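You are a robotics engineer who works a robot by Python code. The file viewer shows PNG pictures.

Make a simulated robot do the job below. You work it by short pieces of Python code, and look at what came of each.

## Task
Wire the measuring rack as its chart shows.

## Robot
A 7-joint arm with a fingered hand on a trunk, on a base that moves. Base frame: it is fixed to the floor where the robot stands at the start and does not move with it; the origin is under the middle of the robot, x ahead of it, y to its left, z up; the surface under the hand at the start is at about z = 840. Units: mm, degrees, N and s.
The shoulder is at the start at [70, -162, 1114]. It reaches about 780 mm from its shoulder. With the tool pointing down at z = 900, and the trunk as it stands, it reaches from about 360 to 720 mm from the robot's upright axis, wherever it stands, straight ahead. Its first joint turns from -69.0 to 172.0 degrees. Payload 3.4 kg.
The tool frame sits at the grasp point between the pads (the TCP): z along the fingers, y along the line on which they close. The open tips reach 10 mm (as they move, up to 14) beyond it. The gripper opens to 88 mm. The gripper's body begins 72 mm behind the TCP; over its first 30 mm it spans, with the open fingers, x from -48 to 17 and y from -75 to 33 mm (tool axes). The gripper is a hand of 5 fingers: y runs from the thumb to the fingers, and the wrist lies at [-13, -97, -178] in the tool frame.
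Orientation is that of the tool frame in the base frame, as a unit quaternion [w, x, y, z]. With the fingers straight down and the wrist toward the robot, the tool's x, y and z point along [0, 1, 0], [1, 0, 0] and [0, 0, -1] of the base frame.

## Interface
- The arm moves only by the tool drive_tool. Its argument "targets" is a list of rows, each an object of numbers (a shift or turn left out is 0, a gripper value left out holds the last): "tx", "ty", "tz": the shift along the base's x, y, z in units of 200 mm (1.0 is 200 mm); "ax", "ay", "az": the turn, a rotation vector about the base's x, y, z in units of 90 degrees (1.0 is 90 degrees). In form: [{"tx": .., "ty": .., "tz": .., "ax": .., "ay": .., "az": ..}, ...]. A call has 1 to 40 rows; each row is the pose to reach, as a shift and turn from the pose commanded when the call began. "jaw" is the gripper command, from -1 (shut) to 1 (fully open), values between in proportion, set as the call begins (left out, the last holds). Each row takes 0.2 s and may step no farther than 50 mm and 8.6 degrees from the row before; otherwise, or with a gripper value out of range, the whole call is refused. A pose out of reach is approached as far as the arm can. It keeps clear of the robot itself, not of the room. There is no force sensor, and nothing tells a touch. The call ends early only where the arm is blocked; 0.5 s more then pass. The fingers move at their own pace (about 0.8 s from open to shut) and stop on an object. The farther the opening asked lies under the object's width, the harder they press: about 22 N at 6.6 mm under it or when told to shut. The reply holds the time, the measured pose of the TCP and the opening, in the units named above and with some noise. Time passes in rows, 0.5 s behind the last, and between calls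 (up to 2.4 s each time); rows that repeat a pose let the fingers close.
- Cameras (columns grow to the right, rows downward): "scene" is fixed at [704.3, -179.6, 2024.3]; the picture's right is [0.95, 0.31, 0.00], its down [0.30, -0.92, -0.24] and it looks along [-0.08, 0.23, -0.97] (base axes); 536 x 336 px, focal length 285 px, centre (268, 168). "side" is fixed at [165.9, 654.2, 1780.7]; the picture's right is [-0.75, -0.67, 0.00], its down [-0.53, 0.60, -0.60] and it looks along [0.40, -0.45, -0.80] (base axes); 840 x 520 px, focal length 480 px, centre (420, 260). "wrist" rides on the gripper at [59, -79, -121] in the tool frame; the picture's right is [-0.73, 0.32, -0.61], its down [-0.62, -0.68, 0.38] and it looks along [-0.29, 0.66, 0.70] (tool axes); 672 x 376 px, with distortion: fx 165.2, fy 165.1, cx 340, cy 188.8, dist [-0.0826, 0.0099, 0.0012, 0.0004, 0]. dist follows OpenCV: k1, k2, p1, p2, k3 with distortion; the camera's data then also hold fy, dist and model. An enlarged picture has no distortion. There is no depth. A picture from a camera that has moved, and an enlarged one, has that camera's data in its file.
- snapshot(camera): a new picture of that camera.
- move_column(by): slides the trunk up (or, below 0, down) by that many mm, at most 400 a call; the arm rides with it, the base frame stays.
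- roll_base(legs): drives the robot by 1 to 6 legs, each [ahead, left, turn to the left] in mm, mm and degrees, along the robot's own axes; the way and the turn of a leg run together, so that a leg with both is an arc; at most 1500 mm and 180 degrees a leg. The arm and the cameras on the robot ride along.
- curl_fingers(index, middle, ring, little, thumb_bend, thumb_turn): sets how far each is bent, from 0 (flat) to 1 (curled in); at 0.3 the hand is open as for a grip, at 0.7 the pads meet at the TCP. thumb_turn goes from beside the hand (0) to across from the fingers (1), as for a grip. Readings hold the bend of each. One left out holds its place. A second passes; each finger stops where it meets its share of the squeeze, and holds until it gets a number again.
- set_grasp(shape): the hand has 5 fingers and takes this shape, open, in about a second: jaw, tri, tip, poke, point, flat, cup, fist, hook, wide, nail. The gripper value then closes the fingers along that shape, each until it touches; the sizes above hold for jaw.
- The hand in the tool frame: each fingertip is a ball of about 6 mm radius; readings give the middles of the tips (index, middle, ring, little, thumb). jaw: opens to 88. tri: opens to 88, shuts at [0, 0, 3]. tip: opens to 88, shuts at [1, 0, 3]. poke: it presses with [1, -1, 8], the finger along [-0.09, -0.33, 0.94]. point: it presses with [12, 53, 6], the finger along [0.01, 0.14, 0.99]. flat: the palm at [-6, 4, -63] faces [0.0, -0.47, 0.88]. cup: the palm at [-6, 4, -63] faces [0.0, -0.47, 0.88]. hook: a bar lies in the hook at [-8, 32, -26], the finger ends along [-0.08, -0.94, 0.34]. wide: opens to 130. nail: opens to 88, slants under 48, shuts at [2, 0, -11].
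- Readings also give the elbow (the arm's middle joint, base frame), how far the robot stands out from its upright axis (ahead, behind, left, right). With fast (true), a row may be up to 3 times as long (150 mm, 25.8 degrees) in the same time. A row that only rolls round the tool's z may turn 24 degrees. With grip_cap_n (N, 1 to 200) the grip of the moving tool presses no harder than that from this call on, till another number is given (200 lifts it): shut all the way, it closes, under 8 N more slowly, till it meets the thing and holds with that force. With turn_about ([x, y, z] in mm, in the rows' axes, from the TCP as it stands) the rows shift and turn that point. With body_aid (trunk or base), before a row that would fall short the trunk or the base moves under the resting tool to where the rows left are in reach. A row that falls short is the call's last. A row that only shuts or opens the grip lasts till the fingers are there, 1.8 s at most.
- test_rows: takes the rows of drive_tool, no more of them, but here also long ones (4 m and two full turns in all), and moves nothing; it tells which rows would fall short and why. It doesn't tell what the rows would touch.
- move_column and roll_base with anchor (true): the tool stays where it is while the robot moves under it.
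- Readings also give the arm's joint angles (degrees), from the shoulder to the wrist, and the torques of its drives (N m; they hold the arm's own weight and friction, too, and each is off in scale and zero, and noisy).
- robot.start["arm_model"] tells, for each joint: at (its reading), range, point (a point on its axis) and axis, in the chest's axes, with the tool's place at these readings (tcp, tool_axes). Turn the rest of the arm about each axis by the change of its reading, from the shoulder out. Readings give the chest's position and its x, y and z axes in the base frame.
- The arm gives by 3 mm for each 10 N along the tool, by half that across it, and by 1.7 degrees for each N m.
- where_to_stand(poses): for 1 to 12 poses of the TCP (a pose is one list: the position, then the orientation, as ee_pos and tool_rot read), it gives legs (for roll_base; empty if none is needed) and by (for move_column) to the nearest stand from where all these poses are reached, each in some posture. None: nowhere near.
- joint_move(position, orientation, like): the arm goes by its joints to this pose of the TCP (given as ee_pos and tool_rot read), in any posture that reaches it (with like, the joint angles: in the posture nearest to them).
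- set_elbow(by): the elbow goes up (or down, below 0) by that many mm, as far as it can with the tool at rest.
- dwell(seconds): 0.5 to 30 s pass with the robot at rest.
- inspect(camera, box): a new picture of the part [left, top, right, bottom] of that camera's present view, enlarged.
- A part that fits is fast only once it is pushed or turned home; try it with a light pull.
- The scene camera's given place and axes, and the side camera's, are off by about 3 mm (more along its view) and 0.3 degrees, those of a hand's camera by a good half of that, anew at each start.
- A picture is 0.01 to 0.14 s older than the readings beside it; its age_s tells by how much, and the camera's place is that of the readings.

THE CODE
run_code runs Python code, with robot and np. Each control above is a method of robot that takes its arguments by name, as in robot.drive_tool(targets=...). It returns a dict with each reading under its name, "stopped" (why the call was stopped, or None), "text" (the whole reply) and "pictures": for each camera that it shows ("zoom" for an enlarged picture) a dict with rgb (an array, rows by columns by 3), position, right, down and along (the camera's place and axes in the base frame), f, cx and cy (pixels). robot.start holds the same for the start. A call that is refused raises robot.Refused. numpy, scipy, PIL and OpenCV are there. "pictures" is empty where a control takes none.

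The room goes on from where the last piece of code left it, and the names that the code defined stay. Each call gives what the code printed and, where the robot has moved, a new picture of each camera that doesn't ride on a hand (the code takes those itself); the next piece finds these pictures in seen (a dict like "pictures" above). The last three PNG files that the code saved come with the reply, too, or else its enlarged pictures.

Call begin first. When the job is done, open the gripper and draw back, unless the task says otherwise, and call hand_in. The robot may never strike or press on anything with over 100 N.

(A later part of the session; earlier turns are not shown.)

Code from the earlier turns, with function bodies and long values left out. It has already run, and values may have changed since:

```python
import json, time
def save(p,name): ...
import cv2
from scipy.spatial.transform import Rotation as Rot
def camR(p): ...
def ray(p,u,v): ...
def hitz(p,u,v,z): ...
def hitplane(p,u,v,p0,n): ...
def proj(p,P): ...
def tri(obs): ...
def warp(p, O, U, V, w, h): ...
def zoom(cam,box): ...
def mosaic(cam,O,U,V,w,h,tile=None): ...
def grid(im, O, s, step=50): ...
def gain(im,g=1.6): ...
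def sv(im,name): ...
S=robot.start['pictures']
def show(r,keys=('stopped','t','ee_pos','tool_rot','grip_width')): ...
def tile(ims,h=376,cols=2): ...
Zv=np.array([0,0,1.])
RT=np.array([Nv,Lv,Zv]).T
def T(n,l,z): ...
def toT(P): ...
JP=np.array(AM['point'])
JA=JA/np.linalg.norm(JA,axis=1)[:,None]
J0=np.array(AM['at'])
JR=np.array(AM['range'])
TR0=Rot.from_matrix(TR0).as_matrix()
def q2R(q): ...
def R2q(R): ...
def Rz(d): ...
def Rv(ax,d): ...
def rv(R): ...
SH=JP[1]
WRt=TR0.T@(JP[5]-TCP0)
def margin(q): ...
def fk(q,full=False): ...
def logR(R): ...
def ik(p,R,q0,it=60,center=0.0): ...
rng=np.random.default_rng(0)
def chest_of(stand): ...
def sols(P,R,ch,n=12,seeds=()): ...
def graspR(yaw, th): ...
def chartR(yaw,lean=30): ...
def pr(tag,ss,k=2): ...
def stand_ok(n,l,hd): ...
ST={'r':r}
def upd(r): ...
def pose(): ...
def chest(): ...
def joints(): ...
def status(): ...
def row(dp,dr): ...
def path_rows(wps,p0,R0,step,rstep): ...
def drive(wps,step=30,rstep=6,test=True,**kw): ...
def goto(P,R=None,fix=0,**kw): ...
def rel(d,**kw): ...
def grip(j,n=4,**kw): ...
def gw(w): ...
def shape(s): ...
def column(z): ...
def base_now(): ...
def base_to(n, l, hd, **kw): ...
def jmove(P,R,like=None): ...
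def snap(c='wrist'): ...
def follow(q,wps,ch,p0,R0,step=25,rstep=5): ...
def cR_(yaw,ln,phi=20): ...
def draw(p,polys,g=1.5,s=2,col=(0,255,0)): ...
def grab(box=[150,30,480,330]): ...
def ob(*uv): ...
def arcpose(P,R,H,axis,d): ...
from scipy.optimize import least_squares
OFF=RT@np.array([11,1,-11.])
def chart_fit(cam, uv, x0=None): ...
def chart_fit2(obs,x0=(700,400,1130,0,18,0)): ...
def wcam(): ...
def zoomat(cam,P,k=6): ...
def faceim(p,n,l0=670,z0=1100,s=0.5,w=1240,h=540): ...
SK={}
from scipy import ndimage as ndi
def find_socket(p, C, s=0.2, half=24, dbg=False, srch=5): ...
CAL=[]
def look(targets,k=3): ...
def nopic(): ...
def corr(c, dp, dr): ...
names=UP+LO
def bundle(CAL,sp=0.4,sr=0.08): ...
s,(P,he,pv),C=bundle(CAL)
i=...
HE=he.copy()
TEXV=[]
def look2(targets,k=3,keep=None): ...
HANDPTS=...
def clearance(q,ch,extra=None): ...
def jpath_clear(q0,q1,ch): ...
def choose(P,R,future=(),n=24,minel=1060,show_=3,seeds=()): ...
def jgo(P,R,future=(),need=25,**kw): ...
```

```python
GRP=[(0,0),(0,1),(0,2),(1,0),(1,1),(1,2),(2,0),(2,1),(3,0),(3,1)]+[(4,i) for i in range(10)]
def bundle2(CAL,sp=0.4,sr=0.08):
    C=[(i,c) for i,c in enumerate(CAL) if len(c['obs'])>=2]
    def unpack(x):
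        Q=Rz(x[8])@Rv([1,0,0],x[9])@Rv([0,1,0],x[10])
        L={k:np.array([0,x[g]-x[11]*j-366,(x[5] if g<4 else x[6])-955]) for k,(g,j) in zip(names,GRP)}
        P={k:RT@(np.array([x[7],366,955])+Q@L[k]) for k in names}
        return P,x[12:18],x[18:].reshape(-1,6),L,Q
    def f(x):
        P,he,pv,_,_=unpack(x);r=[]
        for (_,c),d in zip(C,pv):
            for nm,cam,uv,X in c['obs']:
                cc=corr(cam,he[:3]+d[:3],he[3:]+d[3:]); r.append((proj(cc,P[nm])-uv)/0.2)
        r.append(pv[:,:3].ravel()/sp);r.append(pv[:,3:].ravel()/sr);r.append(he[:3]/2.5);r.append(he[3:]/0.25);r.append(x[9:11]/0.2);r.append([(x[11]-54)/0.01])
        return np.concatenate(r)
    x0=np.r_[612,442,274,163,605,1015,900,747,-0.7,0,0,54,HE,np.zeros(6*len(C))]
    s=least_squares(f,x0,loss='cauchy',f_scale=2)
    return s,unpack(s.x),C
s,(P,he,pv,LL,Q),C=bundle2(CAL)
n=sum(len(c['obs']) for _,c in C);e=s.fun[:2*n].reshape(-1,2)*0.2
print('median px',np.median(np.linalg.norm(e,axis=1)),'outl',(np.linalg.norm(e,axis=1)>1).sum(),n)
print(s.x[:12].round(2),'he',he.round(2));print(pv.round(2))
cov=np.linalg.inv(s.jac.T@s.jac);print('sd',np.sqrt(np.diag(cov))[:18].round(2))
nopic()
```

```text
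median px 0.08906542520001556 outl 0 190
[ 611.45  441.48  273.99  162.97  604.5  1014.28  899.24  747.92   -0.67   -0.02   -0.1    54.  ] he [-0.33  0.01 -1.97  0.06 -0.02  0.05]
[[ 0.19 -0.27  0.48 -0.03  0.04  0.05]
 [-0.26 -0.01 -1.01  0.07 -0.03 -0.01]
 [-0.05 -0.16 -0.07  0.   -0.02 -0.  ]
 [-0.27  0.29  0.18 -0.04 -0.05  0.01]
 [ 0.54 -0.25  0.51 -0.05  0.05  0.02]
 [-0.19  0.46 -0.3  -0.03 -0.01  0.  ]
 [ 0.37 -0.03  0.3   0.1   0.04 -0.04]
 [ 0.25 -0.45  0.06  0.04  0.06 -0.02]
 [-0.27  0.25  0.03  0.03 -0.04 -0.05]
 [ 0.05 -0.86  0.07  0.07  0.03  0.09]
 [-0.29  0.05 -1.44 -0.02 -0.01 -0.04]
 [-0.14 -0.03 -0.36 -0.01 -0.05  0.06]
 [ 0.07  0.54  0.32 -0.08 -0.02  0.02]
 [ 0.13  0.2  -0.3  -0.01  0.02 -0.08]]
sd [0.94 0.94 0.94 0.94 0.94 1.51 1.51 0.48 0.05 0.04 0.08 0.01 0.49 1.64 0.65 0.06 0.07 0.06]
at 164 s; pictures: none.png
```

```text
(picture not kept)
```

```python
HE=he.copy();x=s.x
C0=RT@np.array([x[7],366,955]); RTo=RT.copy()
HD0=10.94-x[8]
RT=Rz(-HD0);OT=C0-RT@np.array([748,366,955.]);Nv,Lv=RT[:,0].copy(),RT[:,1].copy()
def T(n,l,z): return RT@np.array([n,l,z],float)+OT
def D(n,l,z): return RT@np.array([n,l,z],float)
def toT(P): return (np.asarray(P,float)-OT)@RT
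def toD(P): return np.asarray(P,float)@RT
def TT(v): return np.asarray(v,float)@RT.T+OT
for k in names: SK[k]=np.array([748,366,955.])+LL[k]
print(OT,{k:v.round(1).tolist() for k,v in SK.items()})
def base_now():
    b=ST['r']['robot x, y, heading'];bt=toT([b[0],b[1],0]);return bt[0],bt[1],b[2]+HD0
def status():
    r=ST['r'];p,R=pose()
    print('t',r['t'],'tcp',toT(p).round(1),'grip',r['grip_width'],'q',np.round(r['joint angles']).astype(int).tolist(),'base',np.round(base_now()),'chest',round(r['chest position'][2]),'elbow',toT(r['elbow']).round())
# reference picture of the face
TS=0.25;TL0=660;TZ0=1090;TW,TH=2340,1000
acc=np.zeros((TH,TW,3));wt=np.zeros((TH,TW));best=np.zeros((TH,TW));TEX=np.zeros((TH,TW,3),np.uint8)
ii,jj=np.meshgrid(np.arange(TW),np.arange(TH));PP=TT(np.stack([np.full(ii.shape,748.),TL0-ii*TS,TZ0-jj*TS],-1))
idx={i:k for k,(i,c) in enumerate(C)}
for ci,z in TEXV:
    if ci not in idx: continue
    d=pv[idx[ci]];zc=corr(z,HE[:3]+d[:3],HE[3:]+d[3:])
    im=warp(zc,T(748,TL0,TZ0),-Lv*TS,-Zv*TS,TW,TH);uv=proj(zc,PP);v=PP-zc['position'];dist=np.linalg.norm(v,axis=-1)
    ok=(uv[...,0]>3)&(uv[...,0]<668)&(uv[...,1]>3)&(uv[...,1]<374)&(v@zc['along']>10)
    u0=proj(dict(zc,f=165.2,cx=340,cy=188.8),PP)
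    ok&=(u0[...,0]<305)|(u0[...,1]<140)
    q=(v@Nv)/dist**2*ok
    m=q>best;TEX[m]=im[m];best[m]=q[m]
sv(cv2.resize(gain(TEX,1.6),None,fx=0.55,fy=0.55,interpolation=cv2.INTER_AREA),'a.png')
ims=[zoomat('wrist',T(*p_),6) for p_ in [(730,-125,845),(640,-80,845),(850,5,845),(820,-110,845)]]
sv(tile([gain(i['rgb'],1.8) for i in ims],h=378),'b.png')
```

```text
[-2.57684759  9.46831462  0.        ] {'TR_NET': [748.0, 611.4, 1014.3], 'TR_TRIG': [748.0, 557.4, 1014.3], 'TR_PWR': [748.0, 503.4, 1014.3], 'SH_NET': [748.0, 441.5, 1014.3], 'SH_TRIG': [748.0, 387.5, 1014.3], 'SH_USB': [748.0, 333.5, 1014.3], 'TT_NET': [748.0, 274.0, 1014.3], 'TT_PWR': [748.0, 220.0, 1014.3], 'LB_USB': [748.0, 163.0, 1014.3], 'LB_PWR': [748.0, 109.0, 1014.3], 'NET1': [748.0, 604.5, 899.2], 'PWR1': [748.0, 550.5, 899.2], 'TRIG1': [748.0, 496.5, 899.2], 'NET2': [748.0, 442.5, 899.2], 'USB1': [748.0, 388.5, 899.2], 'TRIG2': [748.0, 334.5, 899.2], 'PWR2': [748.0, 280.5, 899.2], 'USB2': [748.0, 226.5, 899.2], 'PWR3': [748.0, 172.5, 899.2], 'NET3': [748.0, 118.5, 899.2]}
at 164 s; pictures: a.png, b.png
```

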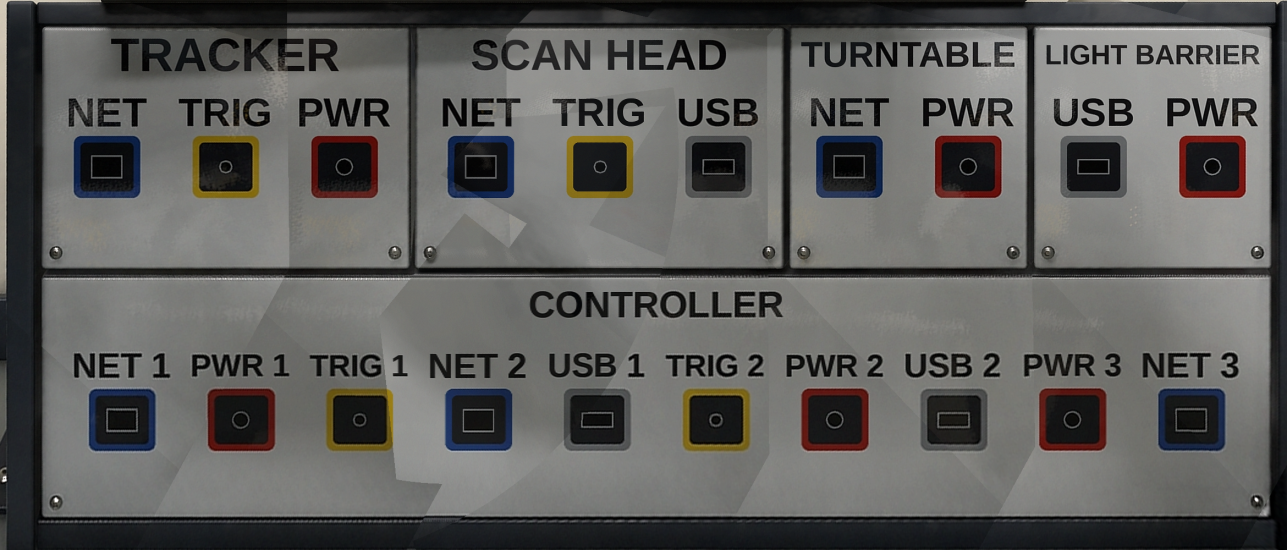

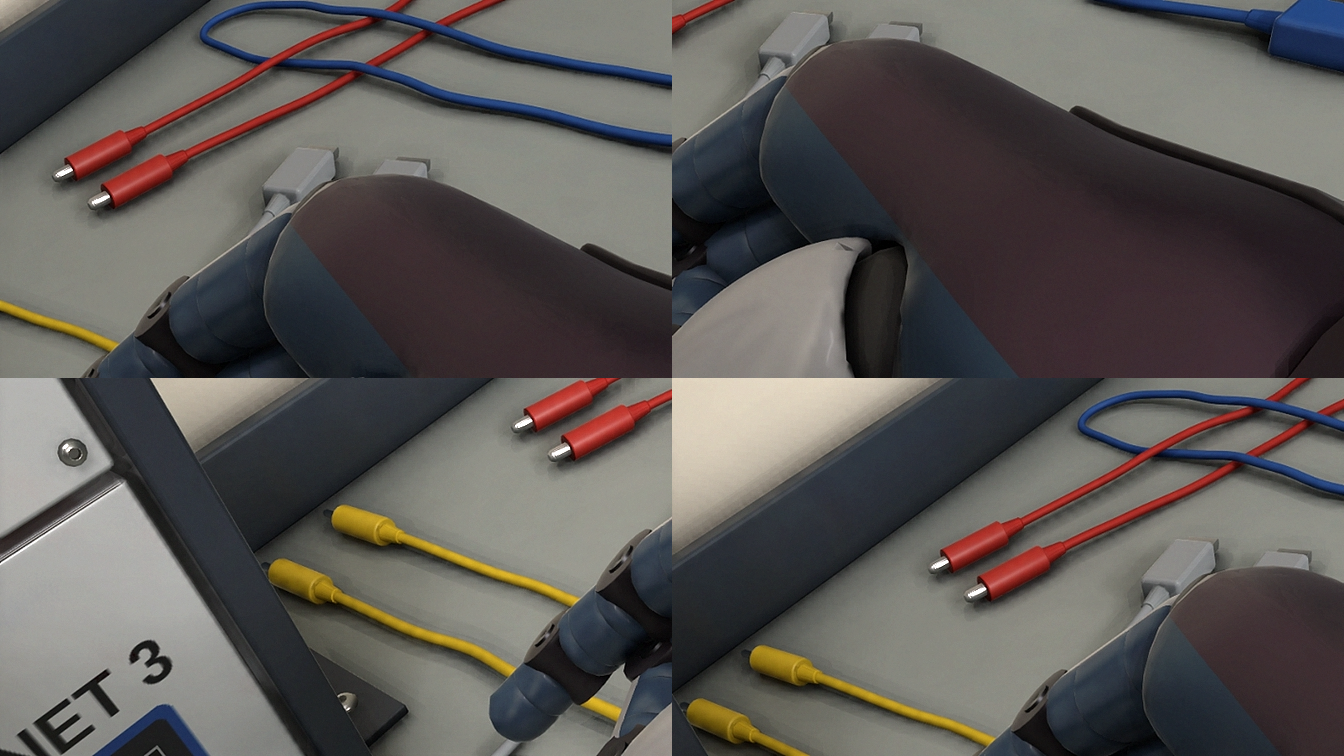

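```python
def boxd(A,lo,hi): return np.linalg.norm(np.maximum(np.maximum(np.array(lo)-A,A-np.array(hi)),0),axis=-1)
def selfclear(q):
    p,R,pts,axs=fk(q,True)
    A=np.vstack([np.linspace(pts[1],pts[3],4)[2:],np.linspace(pts[3],pts[5],4)[1:],p,(p+pts[5])/2])
    return float(min(boxd(A,[-225,-140,-1200],[-55,140,100]).min(),boxd(A,[-30,-95,-100],[120,95,80]).min(),boxd(A,[-80,-75,80],[130,75,420]).min()))-60
def margin(q): return float(np.minimum(q-JR[:,0],JR[:,1]-q).min())
def sols(P,R,ch,n=12,seeds=()):
    cp,cR=ch; p=cR.T@(P-cp); Rr=cR.T@R; out=[]
    for s_ in list(seeds)+[rng.uniform(JR[:,0]*0.8,JR[:,1]*0.8) for i in range(n)]:
        q,e=ik(p,Rr,s_,it=50,center=25)
        if e<1 and selfclear(q)>0:
            el=cR@fk(q,True)[2][3]+cp
            for qq in (q,flipw(q)):
                if qq is not None and not any(np.abs(qq-o[1]).max()<8 for o in out): out.append((margin(qq),qq,el))
    return sorted(out,key=lambda o:-o[0])
def flipw(q):
    f=q.copy();f[4]=(f[4]+360)%360-180;f[5]=-f[5];f[6]=(f[6]+360)%360-180
    return f if margin(f)>0 else None
def follow(q,wps,ch,p0,R0,step=25,rstep=5):
    cp,cR=ch;ms=[];qs=[]
    for P,R in path_rows(wps,p0,R0,step,rstep):
        q2,e=ik(cR.T@(P-cp),cR.T@R,q,it=14,center=10)
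        if e>1.5 or np.abs(q2-q).max()>45 or selfclear(q2)<0: return -1,qs
        q=q2;ms.append(margin(q));qs.append(q)
    return min(ms),qs
def chest_of(stand):
    n,l,hd,z=stand
    return T(n,l,z), RT@Rz(hd)
def fixcam(z):
    if z.get('cam')=='wrist' or 'dist' in z: return corr(z,HE[:3],HE[3:])
    return dict(z,position=np.array(z['position'])+OFF)
def zw(P,k=6): return fixcam(zoomat('wrist',P,k))
goto(T(600,90,1020),graspR(25,45)); status()
for yaw in [0,-40,-80]:
    pr(yaw,sols(T(600,-60,900),graspR(yaw,10),chest(),n=20),3)
for uv in [(188/1,0)]: pass
def old(x,y): return toT(hitz(fixcam(S['scene']),*proj(S['scene'],np.array([x,y,843.])),845))[:2].round()
PL0=dict(Y1=[(457,285),(420,285)],R1=[(432,180),(395,185)],R2=[(345,-15),(345,-53)],B1=[(380,-238),(355,-225)],B2=[(605,-182),(592,-215)],G1=[(451,-420),(413,-416)],G2=[(700,-265),(662,-260)],Y2=[(845,-138),(842,-177)],B3=[(528,-285),(515,-320)],R3=[(805,-275),(773,-255)])
for k,v in PL0.items(): print(k,[old(*a).tolist() for a in v])
nopic()
```

```text
would fall short: row 1, 2, 3, 4 (row 1: the arm would meet the robot's body; short by 17.0 mm and 2.0 degrees; another posture of the arm reaches the last pose; with body_aid the robot looks for a place from which the rows are in reach)
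fingertips at the last pose, as now bent (base frame): [[613.0, -43.0, 1020.0], [571.0, -26.0, 1044.0], [556.0, -26.0, 1040.0], [546.0, -28.0, 1036.0], [601.0, 3.0, 1020.0]]
Traceback (most recent call last):
  File "code44", line 34, in <module>
    goto(T(600,90,1020),graspR(25,45)); status()
    ~~~~^^^^^^^^^^^^^^^^^^^^^^^^^^^^^^
  File "code12", line 43, in goto
    r=drive([(P,R)],**kw)
  File "code12", line 37, in drive
    if not t.startswith('every row is in reach'): print(t); raise RuntimeError('not in reach')
                                                            ^^^^^^^^^^^^^^^^^^^^^^^^^^^^^^^^^^
RuntimeError: not in reach
at 164 s; pictures: scene, side
```

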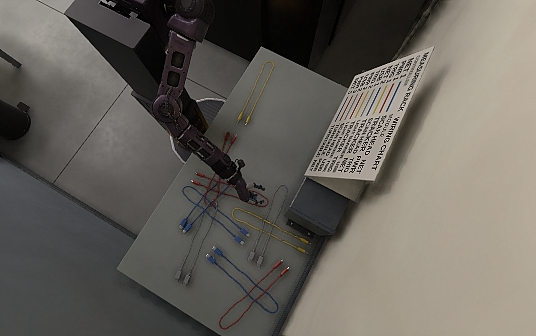

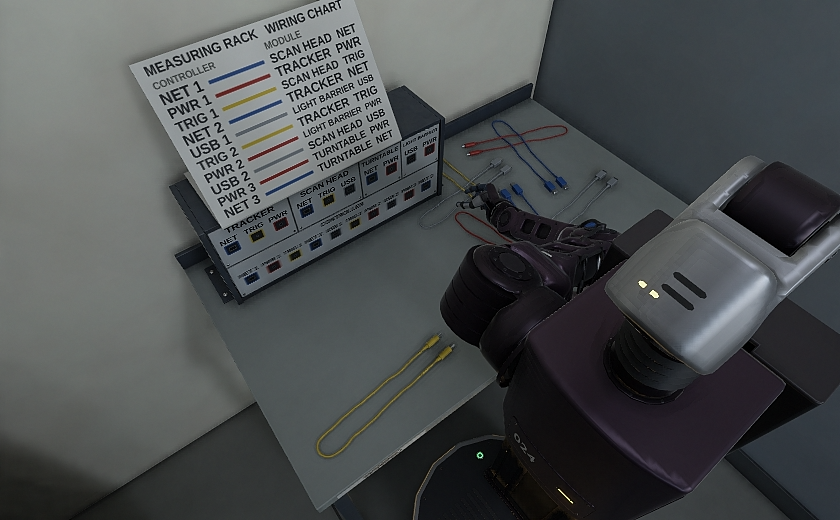

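```python
def old(x,y): return toT(hitz(fixcam(S['scene']),*proj(S['scene'],np.array([x,y,843.])),845))[:2].round()
PL0=dict(Y1=[(457,285),(420,285)],R1=[(432,180),(395,185)],R2=[(345,-15),(345,-53)],B1=[(380,-238),(355,-225)],B2=[(605,-182),(592,-215)],G1=[(451,-420),(413,-416)],G2=[(700,-265),(662,-260)],Y2=[(845,-138),(842,-177)],B3=[(528,-285),(515,-320)],R3=[(805,-275),(773,-255)])
for k,v in PL0.items(): print(k,[old(*a).tolist() for a in v])
column(1440); status()
for P_,R_ in [(T(560,100,1100),graspR(0,20)),(T(520,200,1100),graspR(0,20)),(T(540,50,1100),graspR(-30,20))]:
    print(toT(P_)); o=choose(P_,R_,show_=6)
nopic()
```

```text
Y1 [[409.0, 359.0], [374.0, 352.0]]
R1 [[406.0, 252.0], [369.0, 250.0]]
R2 [[361.0, 46.0], [368.0, 9.0]]
B1 [[439.0, -163.0], [412.0, -155.0]]
B2 [[646.0, -64.0], [640.0, -98.0]]
G1 [[544.0, -325.0], [506.0, -329.0]]
G2 [[754.0, -125.0], [717.0, -128.0]]
Y2 [[870.0, 27.0], [874.0, -12.0]]
B3 [[592.0, -179.0], [586.0, -215.0]]
R3 [[858.0, -114.0], [823.0, -101.0]]
t 165.9 tcp [ 633.8   87.8 1047.3] grip 32.7 q [-63, -1, 61, 71, 116, 12, 28] base [ 62. 358.  90.] chest 1438 elbow [ 241.  161. 1286.]
[ 560.  100. 1100.]
  cand margin 35 [-31, 89, -112, 106, -25, -35, -52] path clear -34 elbow [ 532.  405. 1417.]
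  cand margin 38 [116, 91, 101, 106, -24, -35, -53] path clear -5 elbow [ 532.  403. 1419.]
  cand margin 9 [-31, 89, -112, 106, 155, 35, 128] path clear -24 elbow [ 532.  405. 1417.]
  cand margin 8 [116, 91, 101, 106, 156, 35, 127] path clear -5 elbow [ 532.  403. 1419.]
  cand margin 4 [0, 23, 143, 106, -24, -77, 35] path clear -5 elbow [ 360.  403. 1161.]
  cand margin 4 [0, 23, 143, 106, 156, 77, -145] path clear 27 elbow [ 360.  403. 1161.]
[ 520.  200. 1100.]
  cand margin 18 [-18, 101, -106, 126, 6, -41, -86] path clear 16 elbow [ 531.  432. 1472.]
  cand margin 18 [121, 79, 108, 126, -1, -41, -72] path clear -5 elbow [ 531.  463. 1448.]
  cand margin 9 [23, 108, -138, 126, 16, -44, -107] path clear 27 elbow [ 523.  378. 1501.]
  cand margin 6 [23, 20, 137, 126, -31, -75, 28] path clear -2 elbow [ 344.  519. 1167.]
  cand margin 6 [23, 20, 137, 126, 149, 75, -152] path clear 16 elbow [ 344.  519. 1167.]
  cand margin 4 [33, 30, 143, 126, -32, -67, 14] path clear -5 elbow [ 392.  548. 1208.]
[ 540.   50. 1100.]
  cand margin 32 [-34, 86, -114, 94, -77, -17, 23] path clear -45 elbow [ 529.  392. 1403.]
  cand margin 48 [122, 94, 92, 94, -77, -15, 22] path clear -5 elbow [ 529.  388. 1410.]
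  cand margin 15 [-34, 86, -114, 94, 103, 17, -157] path clear -42 elbow [ 529.  392. 1403.]
  cand margin 14 [122, 94, 92, 94, 103, 15, -158] path clear -5 elbow [ 529.  388. 1410.]
  cand margin 0 [-5, 30, 147, 94, 133, 79, -117] path clear 27 elbow [ 393.  382. 1182.]
  cand margin 0 [-5, 30, 147, 94, -47, -79, 63] path clear -5 elbow [ 393.  382. 1182.]
at 166 s; pictures: scene, side, none.png
```

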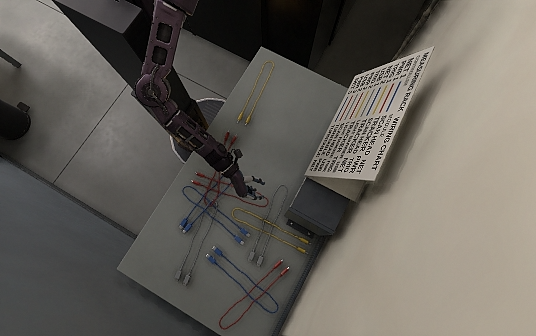

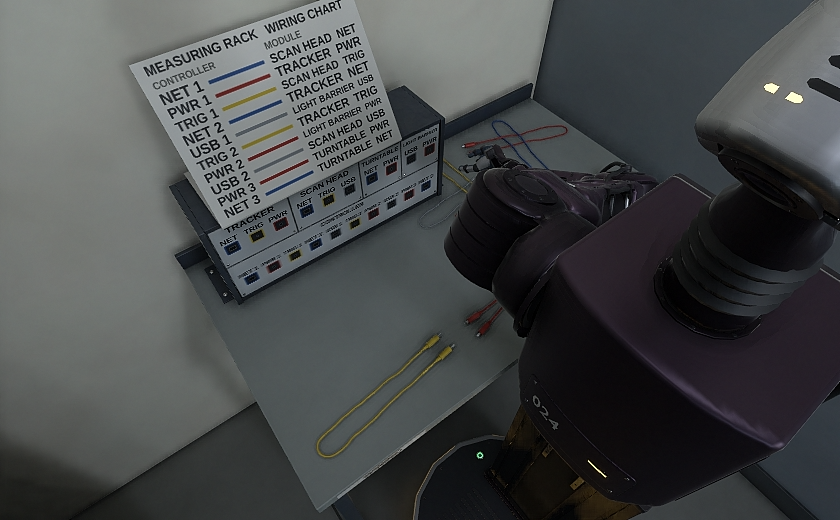

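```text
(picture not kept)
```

```python
def _frame(w1,w2,w3):
    y=w2-w1*(w2@w1);y/=np.linalg.norm(y);F=np.array([np.cross(y,w1),y,w1]).T
    v=F.T@w3;b0=np.arctan2(v[0],v[2]);return F,b0,Rot.from_euler('y',b0).as_matrix()
FS=_frame(JA[0],JA[1],JA[2]);FW=_frame(JA[4],JA[5],JA[6])
def _euler(M,Fr,sg):
    F,b0,Ry=Fr;A=F.T@M@F@Ry
    b=sg*np.arccos(np.clip(A[...,2,2],-1,1));a=np.arctan2(sg*A[...,1,2],sg*A[...,0,2]);c=np.arctan2(sg*A[...,2,1],-sg*A[...,2,0])
    return np.degrees(np.stack([a,b-b0,c],-1))
_q4=np.arange(0,146.1,0.5);_R4=Rot.from_rotvec(np.radians(_q4-J0[3])[:,None]*JA[3]).as_matrix()
_W=JP[3]+_R4@(JP[5]-JP[3])-SH;_d=np.linalg.norm(_W,axis=1);_i0=_d.argmax()
NPSI=72;PSI=np.arange(NPSI)*2*np.pi/NPSI
def aik(p,R):
    # all solutions in chest frame: q[4 branches, NPSI, 7], elbow[NPSI,3], wrist
    Wp=p+R@WRt;v=Wp-SH;d=np.linalg.norm(v)
    if d>_d.max()-1 or d<_d[-1]: return None
    q4=np.interp(-d,-_d[_i0:],_q4[_i0:]);R4=Rot.from_rotvec(np.radians(q4-J0[3])*JA[3]).as_matrix()
    w0=JP[3]+R4@(JP[5]-JP[3])-SH;w0/=np.linalg.norm(w0);e0=JP[3]-SH;e0n=e0-w0*(e0@w0);e0n/=np.linalg.norm(e0n)
    u=v/d;r1=np.array([0,0,1.])-u*u[2]
    if np.linalg.norm(r1)<1e-6: r1=np.array([1.,0,0])
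    r1/=np.linalg.norm(r1);r2=np.cross(u,r1)
    e=np.cos(PSI)[:,None]*r1+np.sin(PSI)[:,None]*r2
    A=np.stack([np.broadcast_to(u,e.shape),e,np.cross(u,e)],-1);B=np.array([w0,e0n,np.cross(w0,e0n)])
    M=A@B;Mw=np.swapaxes(M@R4,1,2)@(R@TR0.T)
    q=np.zeros((4,NPSI,7))
    for k,(s1,s2) in enumerate([(1,1),(1,-1),(-1,1),(-1,-1)]):
        q[k,:,:3]=_euler(M,FS,s1)+J0[:3];q[k,:,3]=q4;q[k,:,4:]=_euler(Mw,FW,s2)+J0[4:]
    mid=JR.mean(1);q=(q-mid+180)%360-180+mid
    return q,M@e0+SH,Wp
def score_all(P,R,ch):
    cp,cR=ch;p=cR.T@(P-cp);o=aik(p,cR.T@R)
    if o is None: return None
    q,el,Wp=o
    m=np.minimum(q-JR[:,0],JR[:,1]-q);m[...,3]=np.minimum(m[...,3]*1.5,(q[...,3]-15));m=m.min(-1)
    A=np.stack([SH+(el-SH)*0.7,el,el+(Wp-el)*0.5,np.broadcast_to(Wp,el.shape),np.broadcast_to(p,el.shape)],1)
    sc=np.minimum(np.minimum(boxd(A,[-225,-140,-1200],[-55,140,100]),boxd(A,[-30,-95,-100],[120,95,80])),boxd(A,[-80,-75,80],[130,75,420])).min(1)-65
    E=toT(el@cR.T+cp);env=np.minimum(np.minimum(E[:,2]-1000,E[:,1]+340),np.where(E[:,1]>0,670-E[:,0],850-E[:,0]))
    return q,np.minimum(m,np.minimum(sc,env)[None]*0.7),E
def plan(poses,ch,q0=None,maxjump=28):
    # poses: dense list of (P,R); DP for the best worst-case margin
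    prev=None;back=[];QS=[]
    for P,R in poses:
        o=score_all(P,R,ch)
        if o is None: return -99,None
        q,m,E=o;q=q.reshape(-1,7);m=m.ravel();ok=m>0
        if not ok.any(): return -50,None
        q=q[ok];m=m[ok]
        if prev is None:
            val=np.minimum(m,40)+0.02*m
            if q0 is not None: val=np.where(np.abs(q-q0).max(1)<maxjump,val,-99)
            b=None
        else:
            dq=np.abs(q[:,None]-pq[None]).max(-1)
            c=np.where(dq<maxjump,np.minimum(prev[None],m[:,None]+0.02*m[:,None])-0.004*dq,-99)
            b=c.argmax(1);val=c.max(1)
        if val.max()<0: return -10,None
        prev=val;pq=q;back.append(b);QS.append(q)
    i=prev.argmax();v=prev[i];out=[]
    for q,b in zip(QS[::-1],back[::-1]):
        out.append(q[i]); i=b[i] if b is not None else i
    return float(v),np.array(out[::-1])
def dense(wps,step=40,rstep=8): return [wps[0]]+path_rows(wps[1:],*wps[0],step,rstep)
def stand_ok(n,l,hd):
    R=Rz(hd)[:2,:2]
    cs=np.array([[-55,-140],[-55,140],[-225,-140],[-225,140]])@R.T+[n,l]
    if cs[:,0].max()>268-22: return False
    for leg in [(340,-377),(340,673)]:
        if np.hypot(leg[0]-n,leg[1]-l)<261+30+15: return False
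    if n>45 and (l>375 or l<-85): return False
    return -120<=l<=750
def best_stands(wps,ns=(-150,-80,-20,40,95),ls=(-100,0,120,240,365,480,600),hds=(0,30,60,75,90,110),zs=(1200,1280,1360,1440),top=6):
    dn=dense(wps);res=[]
    for n in ns:
        for l in ls:
            for hd in hds:
                if not stand_ok(n,l,hd): continue
                for z in zs:
                    ch=chest_of((n,l,hd,z));ub=99
                    for P,R in wps:
                        o=score_all(P,R,ch);ub=min(ub,-99 if o is None else o[1].max())
                        if ub<5: break
                    if ub>=5: res.append([ub,(n,l,hd,z)])
    res.sort(key=lambda r:-r[0]);out=[]
    for ub,st in res[:60]:
        v,qs=plan(dn,chest_of(st))
        if v>0: out.append((v,st,qs))
    out.sort(key=lambda r:-r[0])
    for v,st,qs in out[:top]: print(round(v,1),st,qs[0].round().astype(int).tolist(),qs[-1].round().astype(int).tolist())
    return out
q,el,Wp=aik(*fk(joints()));d=np.abs(q-joints()).max(-1);print(d.min(),q.reshape(-1,7)[d.argmin()].round(1),joints())
t0=time.time()
o=best_stands([(T(409,359,930),graspR(-78,35)),(T(409,359,846),graspR(-78,35)),(T(430,359,930),graspR(-78,35)),(T(650,496,910),graspR(0,35)),(T(730,496,900),graspR(0,35))],top=10)
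print(time.time()-t0);nopic()
```

```text
0.9072582495612309 [-63.6  -1.1  60.7  71.4 115.5  12.9  29. ] [-63.3  -1.3  61.3  71.4 115.8  12.5  28.1]
31.8 (-20, 480, 90, 1280) [-20, 103, -87, 102, -35, 38, 30] [-14, 86, -63, 53, -99, 47, 0]
30.5 (-20, 480, 90, 1200) [-22, 117, -91, 112, -26, 39, 18] [-23, 103, -67, 68, -87, 40, 1]
30.2 (40, 600, 90, 1200) [109, 77, 104, 115, 43, 23, -57] [117, 72, 113, 87, 30, -8, -91]
30.2 (-20, 365, 110, 1200) [-19, 111, -105, 104, -1, 47, 3] [-19, 92, -95, 47, -40, 38, -25]
30.1 (-20, 600, 75, 1200) [-18, 117, -91, 109, -45, 38, 24] [-30, 106, -54, 73, -102, 38, 6]
29.6 (-80, 600, 75, 1200) [-23, 114, -86, 94, -35, 48, 13] [4, 90, -61, 44, -106, 51, -24]
28.4 (40, 600, 90, 1360) [-29, 80, -93, 91, -22, 21, 14] [-8, 77, -98, 55, -106, 26, 29]
28.3 (40, 600, 75, 1200) [-29, 117, -88, 122, -50, 23, 31] [-26, 112, -62, 92, -117, 39, 28]
28.0 (40, 480, 90, 1200) [-3, 119, -102, 125, -52, 35, 44] [-17, 110, -72, 88, -102, 41, 22]
24.9 (-20, 600, 60, 1200) [79, 24, 114, 113, -121, -51, 122] [55, 20, 89, 74, -76, -48, 77]
3.042795419692993
at 166 s; pictures: none.png
```

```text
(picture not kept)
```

```python
def q_pose(q,ch=None):
    cp,cR=ch or chest();p,R=fk(q);return cR@p+cp,cR@R
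def repost(q,need=30):
    P,R=q_pose(q);c=jpath_clear(joints(),np.array(q,float),chest())
    print('repost: clear',round(c),'to',toT(P).round())
    if c<need: raise RuntimeError('joint path not clear')
    jmove(P,R,like=q)
    if np.abs(joints()-q).max()>25: print('other posture',joints().round())
def base_to(n,l,hd,**kw):
    n0,l0,h0=base_now(); d=Rz(h0).T@np.array([n-n0,l-l0,0]); legs=[]
    if np.hypot(d[0],d[1])>1: legs.append([float(d[0]),float(d[1]),0])
    if abs(hd-h0)>0.3: legs.append([0,0,float(hd-h0)])
    if legs: return upd(robot.roll_base(legs=legs,**kw))
v,st,qs=o[0]
base_to(-130,480,90); status()
repost(qs[0]); status()
base_to(*st[:3]); column(st[3]+30); status()
goto(T(409-25,359+15,900),graspR(-78,35)); status()
z=zw(T(392,355,845),4); sv(cv2.resize(gain(z['rgb'],1.6),None,fx=2,fy=2,interpolation=cv2.INTER_CUBIC),'a.png')
```

```text
t 168.0 tcp [ 439.3  205.  1048.2] grip 32.7 q [-63, -2, 61, 71, 116, 12, 28] base [-134.  480.   90.] chest 1437 elbow [  47.  282. 1286.]
repost: clear 79 to [ 300.  359. 1086.]
t 173.9 tcp [ 300.2  360.1 1085.8] grip 32.7 q [-23, 102, -84, 101, -34, 37, 30] base [-134.  480.   90.] chest 1445 elbow [ 337.  567. 1475.]
t 178.1 tcp [413.5 356.7 951.5] grip 32.7 q [-22, 102, -85, 102, -34, 37, 30] base [-18. 481.  90.] chest 1310 elbow [ 453.  564. 1343.]
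t 179.3 tcp [386.  375.1 901.1] grip 32.7 q [-23, 93, -77, 100, -47, 37, 47] base [-18. 481.  90.] chest 1310 elbow [ 455.  549. 1299.]
at 179 s; pictures: scene, side, a.png
```

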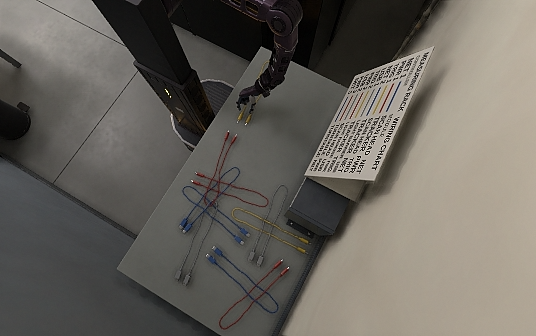

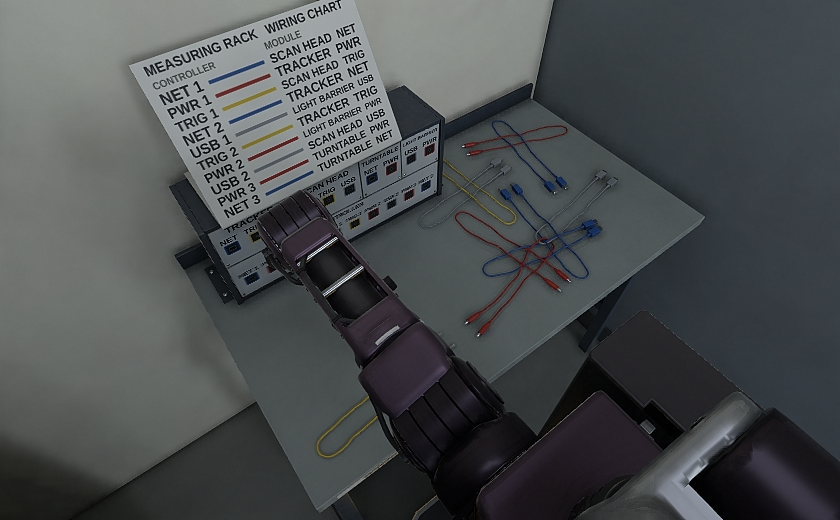

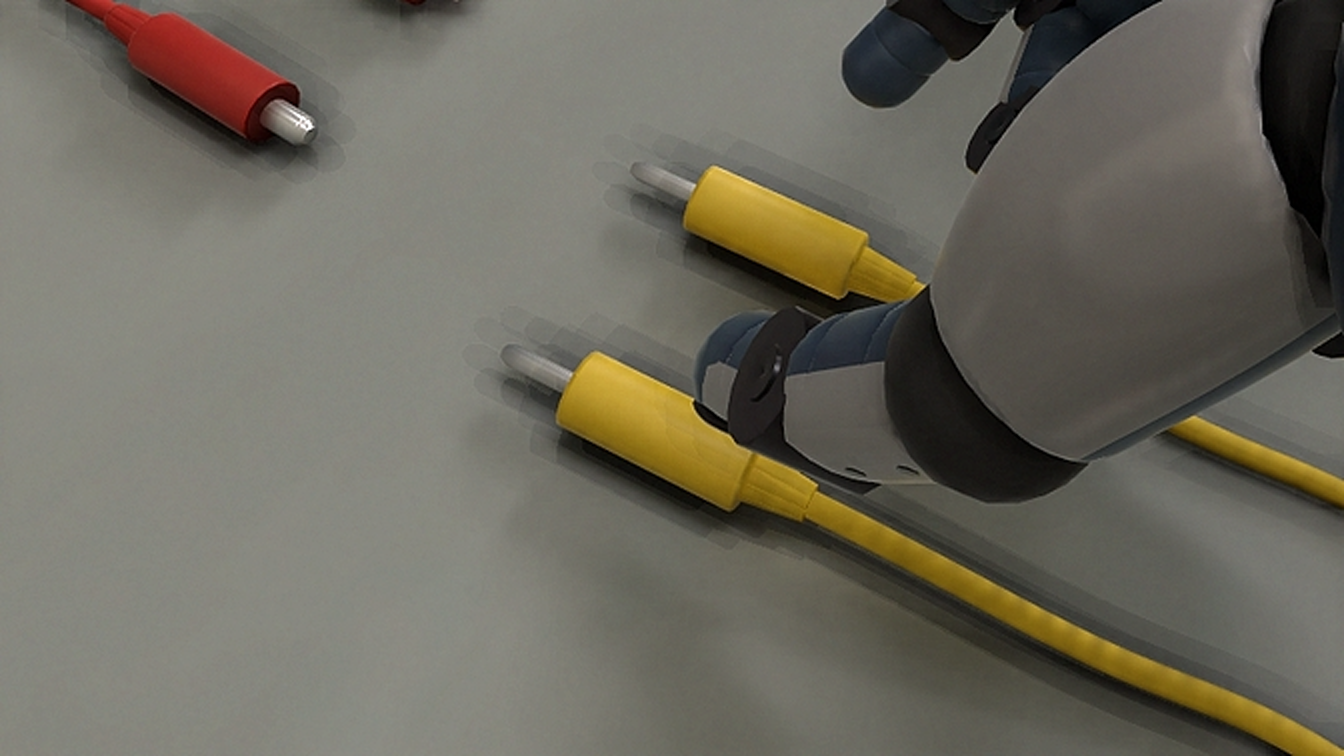

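```python
VY=[];VR=[]
for (n,l,z,yaw,th) in [(375,400,885,-78,35),(400,400,900,-78,5),(400,330,885,-78,20),(360,380,900,-45,25),(380,380,890,-110,30)]:
    try: goto(T(n,l,z),graspR(yaw,th))
    except RuntimeError: continue
    VY.append(zw(T(392,358,845),4.5));VR.append(zw(T(388,250,845),4.5))
status()
sv(tile([gain(v['rgb'],1.5) for v in VY+VR],h=252,cols=3),'a.png')
```

```text
t 187.9 tcp [379.6 380.  890.4] grip 32.7 q [-19, 89, -92, 85, 8, 49, 14] base [-18. 481.  90.] chest 1310 elbow [ 457.  539. 1281.]
at 188 s; pictures: scene, side, a.png
```

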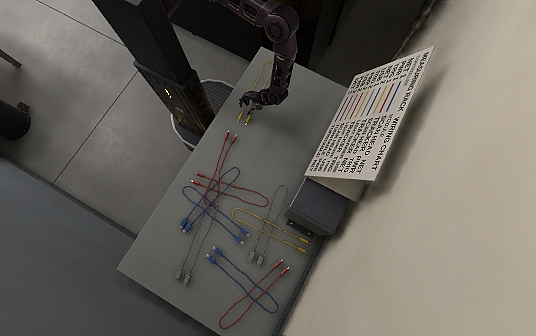

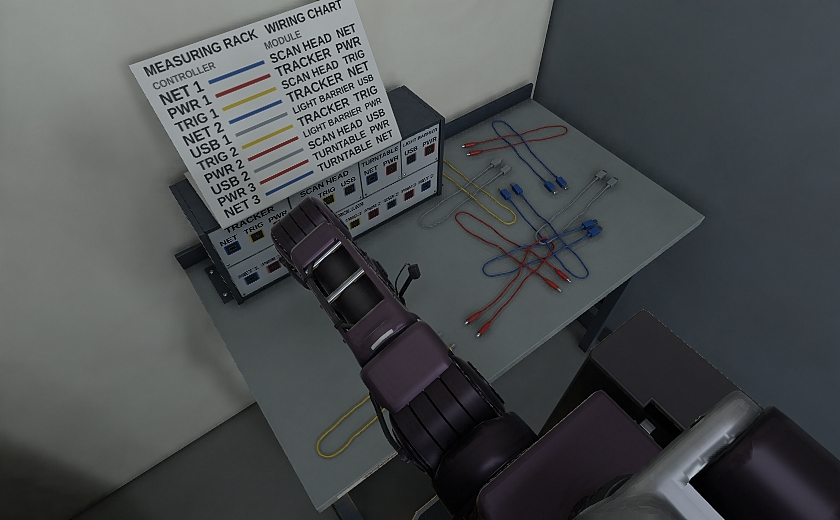

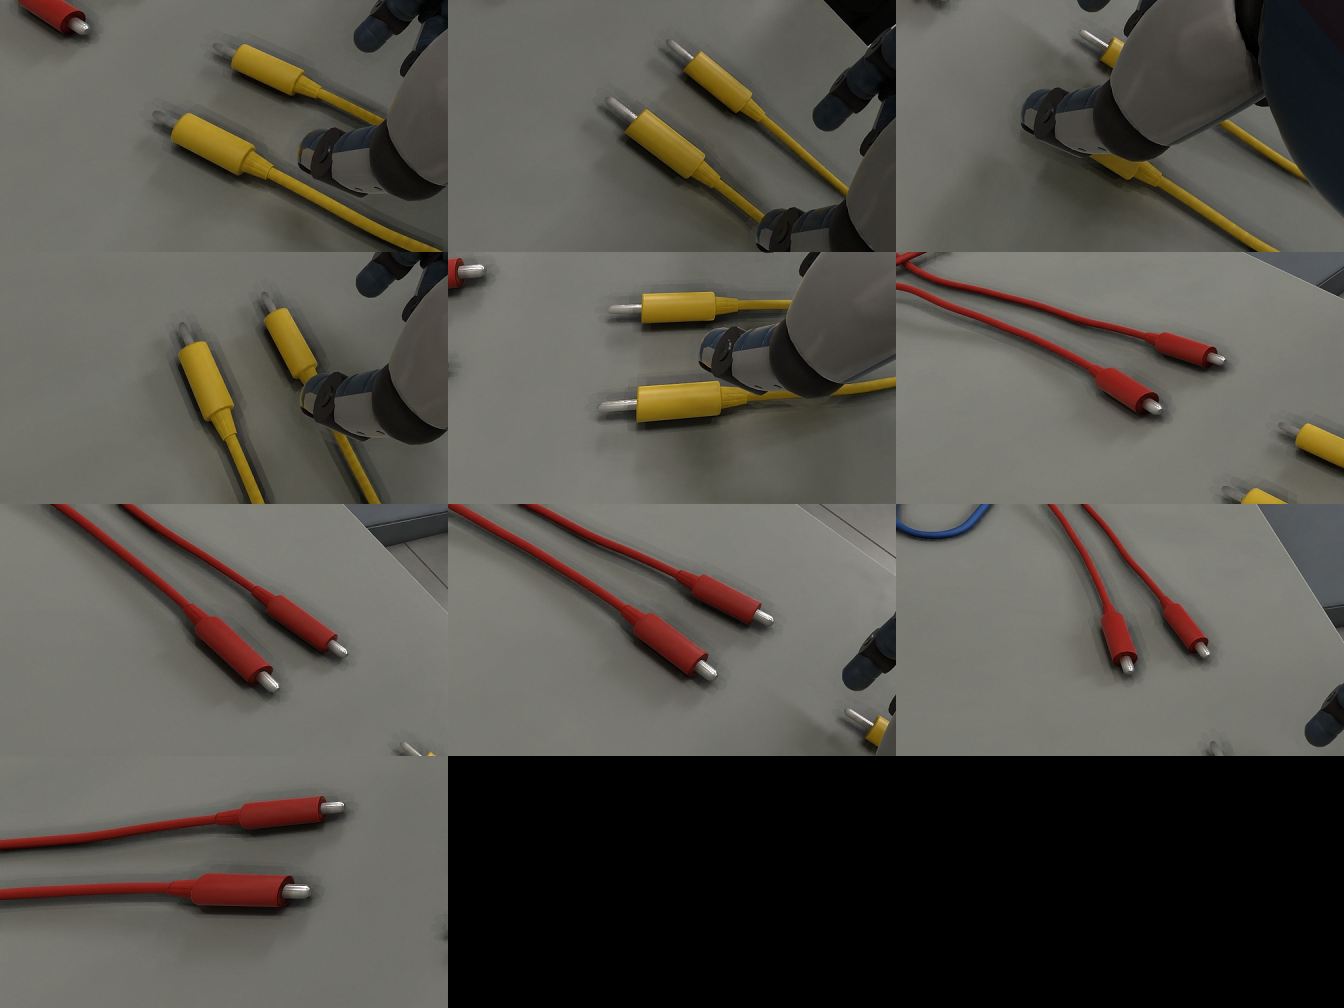

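```python
_an=np.arange(40)*2*np.pi/40
def ring(x,r): return np.stack([np.full(40,x),r*np.cos(_an),r*np.sin(_an)],1)
_a4=np.concatenate([np.linspace(0,np.pi/2,4)+k*np.pi/2 for k in range(4)]);_sx=np.repeat([1,-1,-1,1],4);_sy=np.repeat([1,1,-1,-1],4)
def rrect(x,w,h,c): return np.stack([np.full(16,x),_sx*(w/2-c)+c*np.cos(_a4),_sy*(h/2-c)+c*np.sin(_a4)],1)
DIM=dict(Y=dict(L=28,r=6.5,f=0.7,fb=0.7,pr=1.8,pl=13,rl=11,r1=4.2,r2=2.9),R=dict(L=30,r=6,f=0.7,fb=0.7,pr=2.75,pl=10,rl=11,r1=4.2,r2=2.9))
def parts(kind,d):
    L=d['L']
    rel_=np.vstack([ring(-L,d['r1']),ring(-L-d['rl'],d['r2'])])
    if kind in 'YR':
        r,f,fb=d['r'],d['f'],d['fb']
        body=np.vstack([ring(0,r-f),ring(-.3*f,r-.3*f),ring(-f,r),ring(-L+fb,r),ring(-L+.3*fb,r-.3*fb),ring(-L,r-fb)])
        pin=np.vstack([ring(0,d['pr']),ring(d['pl']-2.0,d['pr']),ring(d['pl']-0.6,d['pr']*0.8),ring(d['pl'],d['pr']*0.45)])
    else:
        w_,h,c,f=d['w'],d['h'],d['c'],d['f']
        c2=max(c-f,0.05);c3=max(c-.3*f,0.05)
        body=np.vstack([rrect(0,w_-2*f,h-2*f,c2),rrect(-.3*f,w_-.6*f,h-.6*f,c3),rrect(-f,w_,h,c),rrect(-L+f,w_,h,c),rrect(-L+.3*f,w_-.6*f,h-.6*f,c3),rrect(-L,w_-2*f,h-2*f,c2)])
        pin=np.vstack([rrect(0,d['pw'],d['ph'],0.2),rrect(d['pl'],d['pw'],d['ph'],0.2)])
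    return [body,rel_,pin]
def chroma(im,kind):
    r,g,b=[im[...,i] for i in range(3)]
    return {'Y':(r+g)/2-b,'R':r-(g+b)/2,'B':b-(r+g)/2}.get(kind)
def prep(v,kind):
    key='_f'+kind
    if key not in v:
        im=ndi.gaussian_filter(np.asarray(v['rgb'],np.float32),(0.7,0.7,0));v[key]=(im,chroma(im,kind))
    return v[key]
def contour(v,PS,Pp,Rp,sp=4):
    # samples on the outline: part, i, j, t, uv, normal
    U=[proj(v,p@Rp.T+Pp) for p in PS];Hs=[cv2.convexHull(u.astype(np.float32),returnPoints=False).ravel() for u in U]
    polys=[u[h].astype(np.float32) for u,h in zip(U,Hs)];out=[]
    cam=Rp.T@(v['position']-Pp)
    for k,(u,h) in enumerate(zip(U,Hs)):
        pl=u[h];c=pl.mean(0);seg=np.roll(pl,-1,0)-pl;ln=np.linalg.norm(seg,axis=1);cs=np.r_[0,np.cumsum(ln)]
        for s_ in np.arange(sp/2,cs[-1],sp):
            e=np.searchsorted(cs,s_,side='right')-1;t=(s_-cs[e])/max(ln[e],1e-9);uv=pl[e]+t*seg[e];n=np.array([seg[e,1],-seg[e,0]])/max(ln[e],1e-9)
            if n@(uv-c)<0: n=-n
            i,j=h[e],h[(e+1)%len(h)]
            others=[m for m in range(3) if m!=k and not(k==2 and m==1)]
            if k==2 and cam[0]>3 and max(PS[2][i,0],PS[2][j,0])>0.1: others=[]
            if any(cv2.pointPolygonTest(polys[m],(float(uv[0]),float(uv[1])),True)>-2.0 for m in others): continue
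            if k==1 and abs(PS[1][i,0]-PS[1][j,0])<1: continue
            if k==2 and max(PS[2][i,0],PS[2][j,0])<0.1: continue
            out.append((k,i,j,t,uv[0],uv[1],n[0],n[1]))
    return np.array(out)
def measure(v,kind,Cn,rg):
    im,ch=prep(v,kind);H,W=im.shape[:2];ts=np.arange(-rg-3,rg+3.01,0.5)
    uv=Cn[:,4:6];n=Cn[:,6:8];pts=uv[:,None]+ts[None,:,None]*n[:,None];tg=np.stack([-n[:,1],n[:,0]],1)
    def samp(a): return sum(ndi.map_coordinates(a,[pts[...,1]+o*tg[:,1,None],pts[...,0]+o*tg[:,0,None]],order=1,mode='nearest') for o in(-1,0,1))/3
    rgb=np.stack([samp(im[...,i]) for i in range(3)],-1)
    g=np.linalg.norm(np.gradient(rgb,axis=1),axis=-1)*2
    col=np.zeros(len(Cn),bool)
    if ch is not None:
        col=Cn[:,0]<2;cs=samp(ch);gc=-np.gradient(cs,axis=1)*2;g=np.where(col[:,None],gc,g)
    gg=g*np.exp(-0.5*(ts/(rg*0.9))**2)[None];gg[:,:6]=0;gg[:,-6:]=0
    k=gg.argmax(1);ar=np.arange(len(k));pk=g[ar,k]
    win=np.abs(np.arange(len(ts))[None]-k[:,None])<=4;w_=np.clip(g-0.5*pk[:,None],0,None)*win
    off=(w_*ts).sum(1)/np.maximum(w_.sum(1),1e-6)
    ok=(pk>np.where(col,3.0,3.5))&(uv[:,0]>3)&(uv[:,0]<W-4)&(uv[:,1]>3)&(uv[:,1]<H-4)
    if ch is not None:
        ci=cs[ar,np.clip(k-5,0,len(ts)-1)];co=cs[ar,np.clip(k+6,0,len(ts)-1)]
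        ok&=~col|((ci>12)&(co<0.55*ci))
    if 'mask' in v:
        m=uv+n*off[:,None];ok&=ndi.map_coordinates(v['mask'],[m[:,1],m[:,0]],order=0,mode='nearest')==0
    return off,ok
def plugR(yaw,pitch=0,roll=0): return RT@Rz(yaw)@Rv([0,1,0],-pitch)@Rv([1,0,0],roll)
def plug_angles(Rp):
    y,p_,r_=Rot.from_matrix(RT.T@Rp).as_euler('ZYX',degrees=True);return np.array([y,-p_,r_])
def fit_plug(views,kind,Pp,Rp,prior=None,free=(),rgs=(14,9,5,3,2),sv_=0.0,dims=None,wts=(1,0.4,0.6)):
    d=dict(dims or DIM[kind]);Pp=np.array(Pp,float);nv=len(views);dv=np.zeros((nv,3))
    for rg in rgs:
        PS=parts(kind,d);data=[]
        for v,o in zip(views,dv):
            sc=v['f']/np.linalg.norm(Pp-v['position'])
            Cn=contour(v,PS,Pp+o,Rp,sp=max(1.5,0.8*sc))
            off,ok=measure(v,kind,Cn,max(2,rg*min(1,sc/3.5)));data.append((Cn[ok],off[ok],len(Cn),max(1,rg*min(1,sc/3.5)/2)))
        def unpack(x):
            dd=dict(d);dd.update({k:d[k]+x[6+i] for i,k in enumerate(free)})
            return Pp+x[:3],Rot.from_rotvec(np.radians(x[3:6])).as_matrix()@Rp,dd,(dv+x[6+len(free):].reshape(-1,3) if sv_ else dv)
        def f(x,raw=False):
            P_,R_,dd,dv_=unpack(x);PS_=parts(kind,dd) if free else PS;A=np.vstack(PS_);o_=np.r_[0,np.cumsum([len(p) for p in PS_])];r=[];rw=[]
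            for v,o,(Cn,off,_,sg) in zip(views,dv_,data):
                k=Cn[:,0].astype(int);X=A[o_[k]+Cn[:,1].astype(int)]*(1-Cn[:,3:4])+A[o_[k]+Cn[:,2].astype(int)]*Cn[:,3:4]
                e=((proj(v,X@R_.T+P_+o)-Cn[:,4:6])*Cn[:,6:8]).sum(1)-off;rw.append(e)
                c=0.6*sg;r.append(np.sign(e)*c*np.sqrt(np.log1p((e/c)**2))/(0.7*sg)*np.array(wts)[k])
            if raw: return rw
            if sv_: r.append(dv_.ravel()/sv_)
            r.append(x[:6]*0.02)
            if kind in 'YR': r.append([x[3:6]@R_[:,0]])
            if free: r.append(x[6:6+len(free)]*0.3)
            if prior: r.append(np.asarray(prior(P_,R_),float))
            return np.concatenate(r)
        s=least_squares(f,np.zeros(6+len(free)+(3*nv if sv_ else 0)),method='lm',max_nfev=400,x_scale=1.0,diff_step=None)
        rw=f(s.x,True);Pp,Rp,d,dv=unpack(s.x)
    info=[(int((np.abs(e)<1).sum()),dt[2],round(float(np.median(np.abs(e))),2) if len(e) else None) for e,dt in zip(rw,data)]
    try: cov=np.linalg.inv(s.jac.T@s.jac)[:6,:6]
    except Exception: cov=np.eye(6)*99
    return dict(P=Pp,R=Rp,d=d,dv=dv,info=info,cov=cov,kind=kind)
def overlay(v,F,o=0,size=70,px=420,extra=(),g=1.6):
    PS=parts(F['kind'],F['d']);c=proj(v,F['P']-F['R'][:,0]*12+o);sc=v['f']/((F['P']-v['position'])@v['along']);k=px/(size*sc)
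    M=np.array([[k,0,px/2-k*c[0]],[0,k,px/2-k*c[1]]]);im=cv2.warpAffine(gain(v['rgb'],g),M,(px,px),flags=cv2.INTER_CUBIC)
    for u in contour(v,PS,F['P']+o,F['R'],sp=6/k)[:,4:6]:
        a=M@np.r_[u,1];cv2.circle(im,(int(round(a[0]*16)),int(round(a[1]*16))),12,(0,255,0),-1,cv2.LINE_AA,4)
    for X in extra:
        a=M@np.r_[proj(v,X),1];cv2.drawMarker(im,(int(round(a[0])),int(round(a[1]))),(255,0,255),cv2.MARKER_CROSS,9,1)
    return im
def rep(F,tag=''): print(tag,toT(F['P']).round(2),plug_angles(F['R']).round(1),F['info'])
k=252/378
def px(i,u,v): 
    V_=(VY+VR)[i];return (V_,(u-448*(i%3))/k,(v-252*(i//3))/k)
ya=tri([px(0,179,127),px(1,632,120),px(3,192,346),px(4,637,405)]);yb=tri([px(0,247,163),px(1,697,168),px(4,720,398)])
ra=tri([px(5,1148,402),px(6,263,676),px(7,700,665),px(9,287,891)]);rb=tri([px(6,203,624),px(7,640,625),px(9,193,889)])
for a in (ya,yb,ra,rb): print(toT(a[0]).round(1),a[1])
def init(a,b): d=toD(a-b);return a,plugR(np.degrees(np.arctan2(d[1],d[0])))
t0=time.time()
FY=fit_plug([VY[i] for i in (0,1,3,4)],'Y',*init(ya[0],yb[0]),free=('L','r','pr','pl','r1','r2','rl'),sv_=0.5);rep(FY);print({k:round(v,2) for k,v in FY['d'].items()},FY['dv'].round(2))
FR=fit_plug(VR,'R',*init(ra[0],rb[0]),free=('L','r','pr','pl','r1','r2','fb'),sv_=0.5);rep(FR);print({k:round(v,2) for k,v in FR['d'].items()},FR['dv'].round(2),time.time()-t0)
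sv(tile([overlay(VY[i],FY,o) for i,o in zip((0,1,4),FY['dv'][[0,1,3]])]+[overlay(VR[i],FR,FR['dv'][i]) for i in (1,2,4)],h=420,cols=3),'a.png')
```

```text
[407.9 343.  846.7] [0.95, 0.56, 1.6, 0.87]
[403.6 373.8 844.3] [0.21, 0.48, 0.68]
[397.1 267.3 846. ] [0.96, 0.08, 0.23, 1.09]
[401.9 239.7 852.2] [0.27, 0.77, 1.04]
 [407.47 343.53 846.35] [-83.2   0.5   0.3] [(146, 152, 0.08), (146, 159, 0.1), (152, 155, 0.1), (155, 165, 0.08)]
{'L': np.float64(29.75), 'r': np.float64(5.88), 'f': 0.7, 'fb': 0.7, 'pr': np.float64(1.64), 'pl': np.float64(13.36), 'rl': np.float64(10.96), 'r1': np.float64(3.94), 'r2': np.float64(2.58)} [[-0.76  0.61 -0.48]
 [ 0.21  0.25  0.23]
 [ 0.07 -0.73  0.79]
 [ 0.48 -0.12 -0.53]]
 [397.48 267.09 846.43] [91.1  0.1  0.4] [(116, 127, 0.1), (165, 176, 0.11), (122, 134, 0.09), (104, 109, 0.12), (181, 196, 0.1)]
{'L': np.float64(29.83), 'r': np.float64(5.82), 'f': 0.7, 'fb': np.float64(0.59), 'pr': np.float64(2.68), 'pl': np.float64(6.57), 'rl': 11, 'r1': np.float64(3.91), 'r2': np.float64(2.5)} [[-0.67  0.78 -0.32]
 [ 0.01 -0.15 -0.15]
 [-0.01  0.21 -0.13]
 [-0.02 -0.77  0.87]
 [ 0.69 -0.07 -0.27]] 3.645969867706299
at 188 s; pictures: a.png
```

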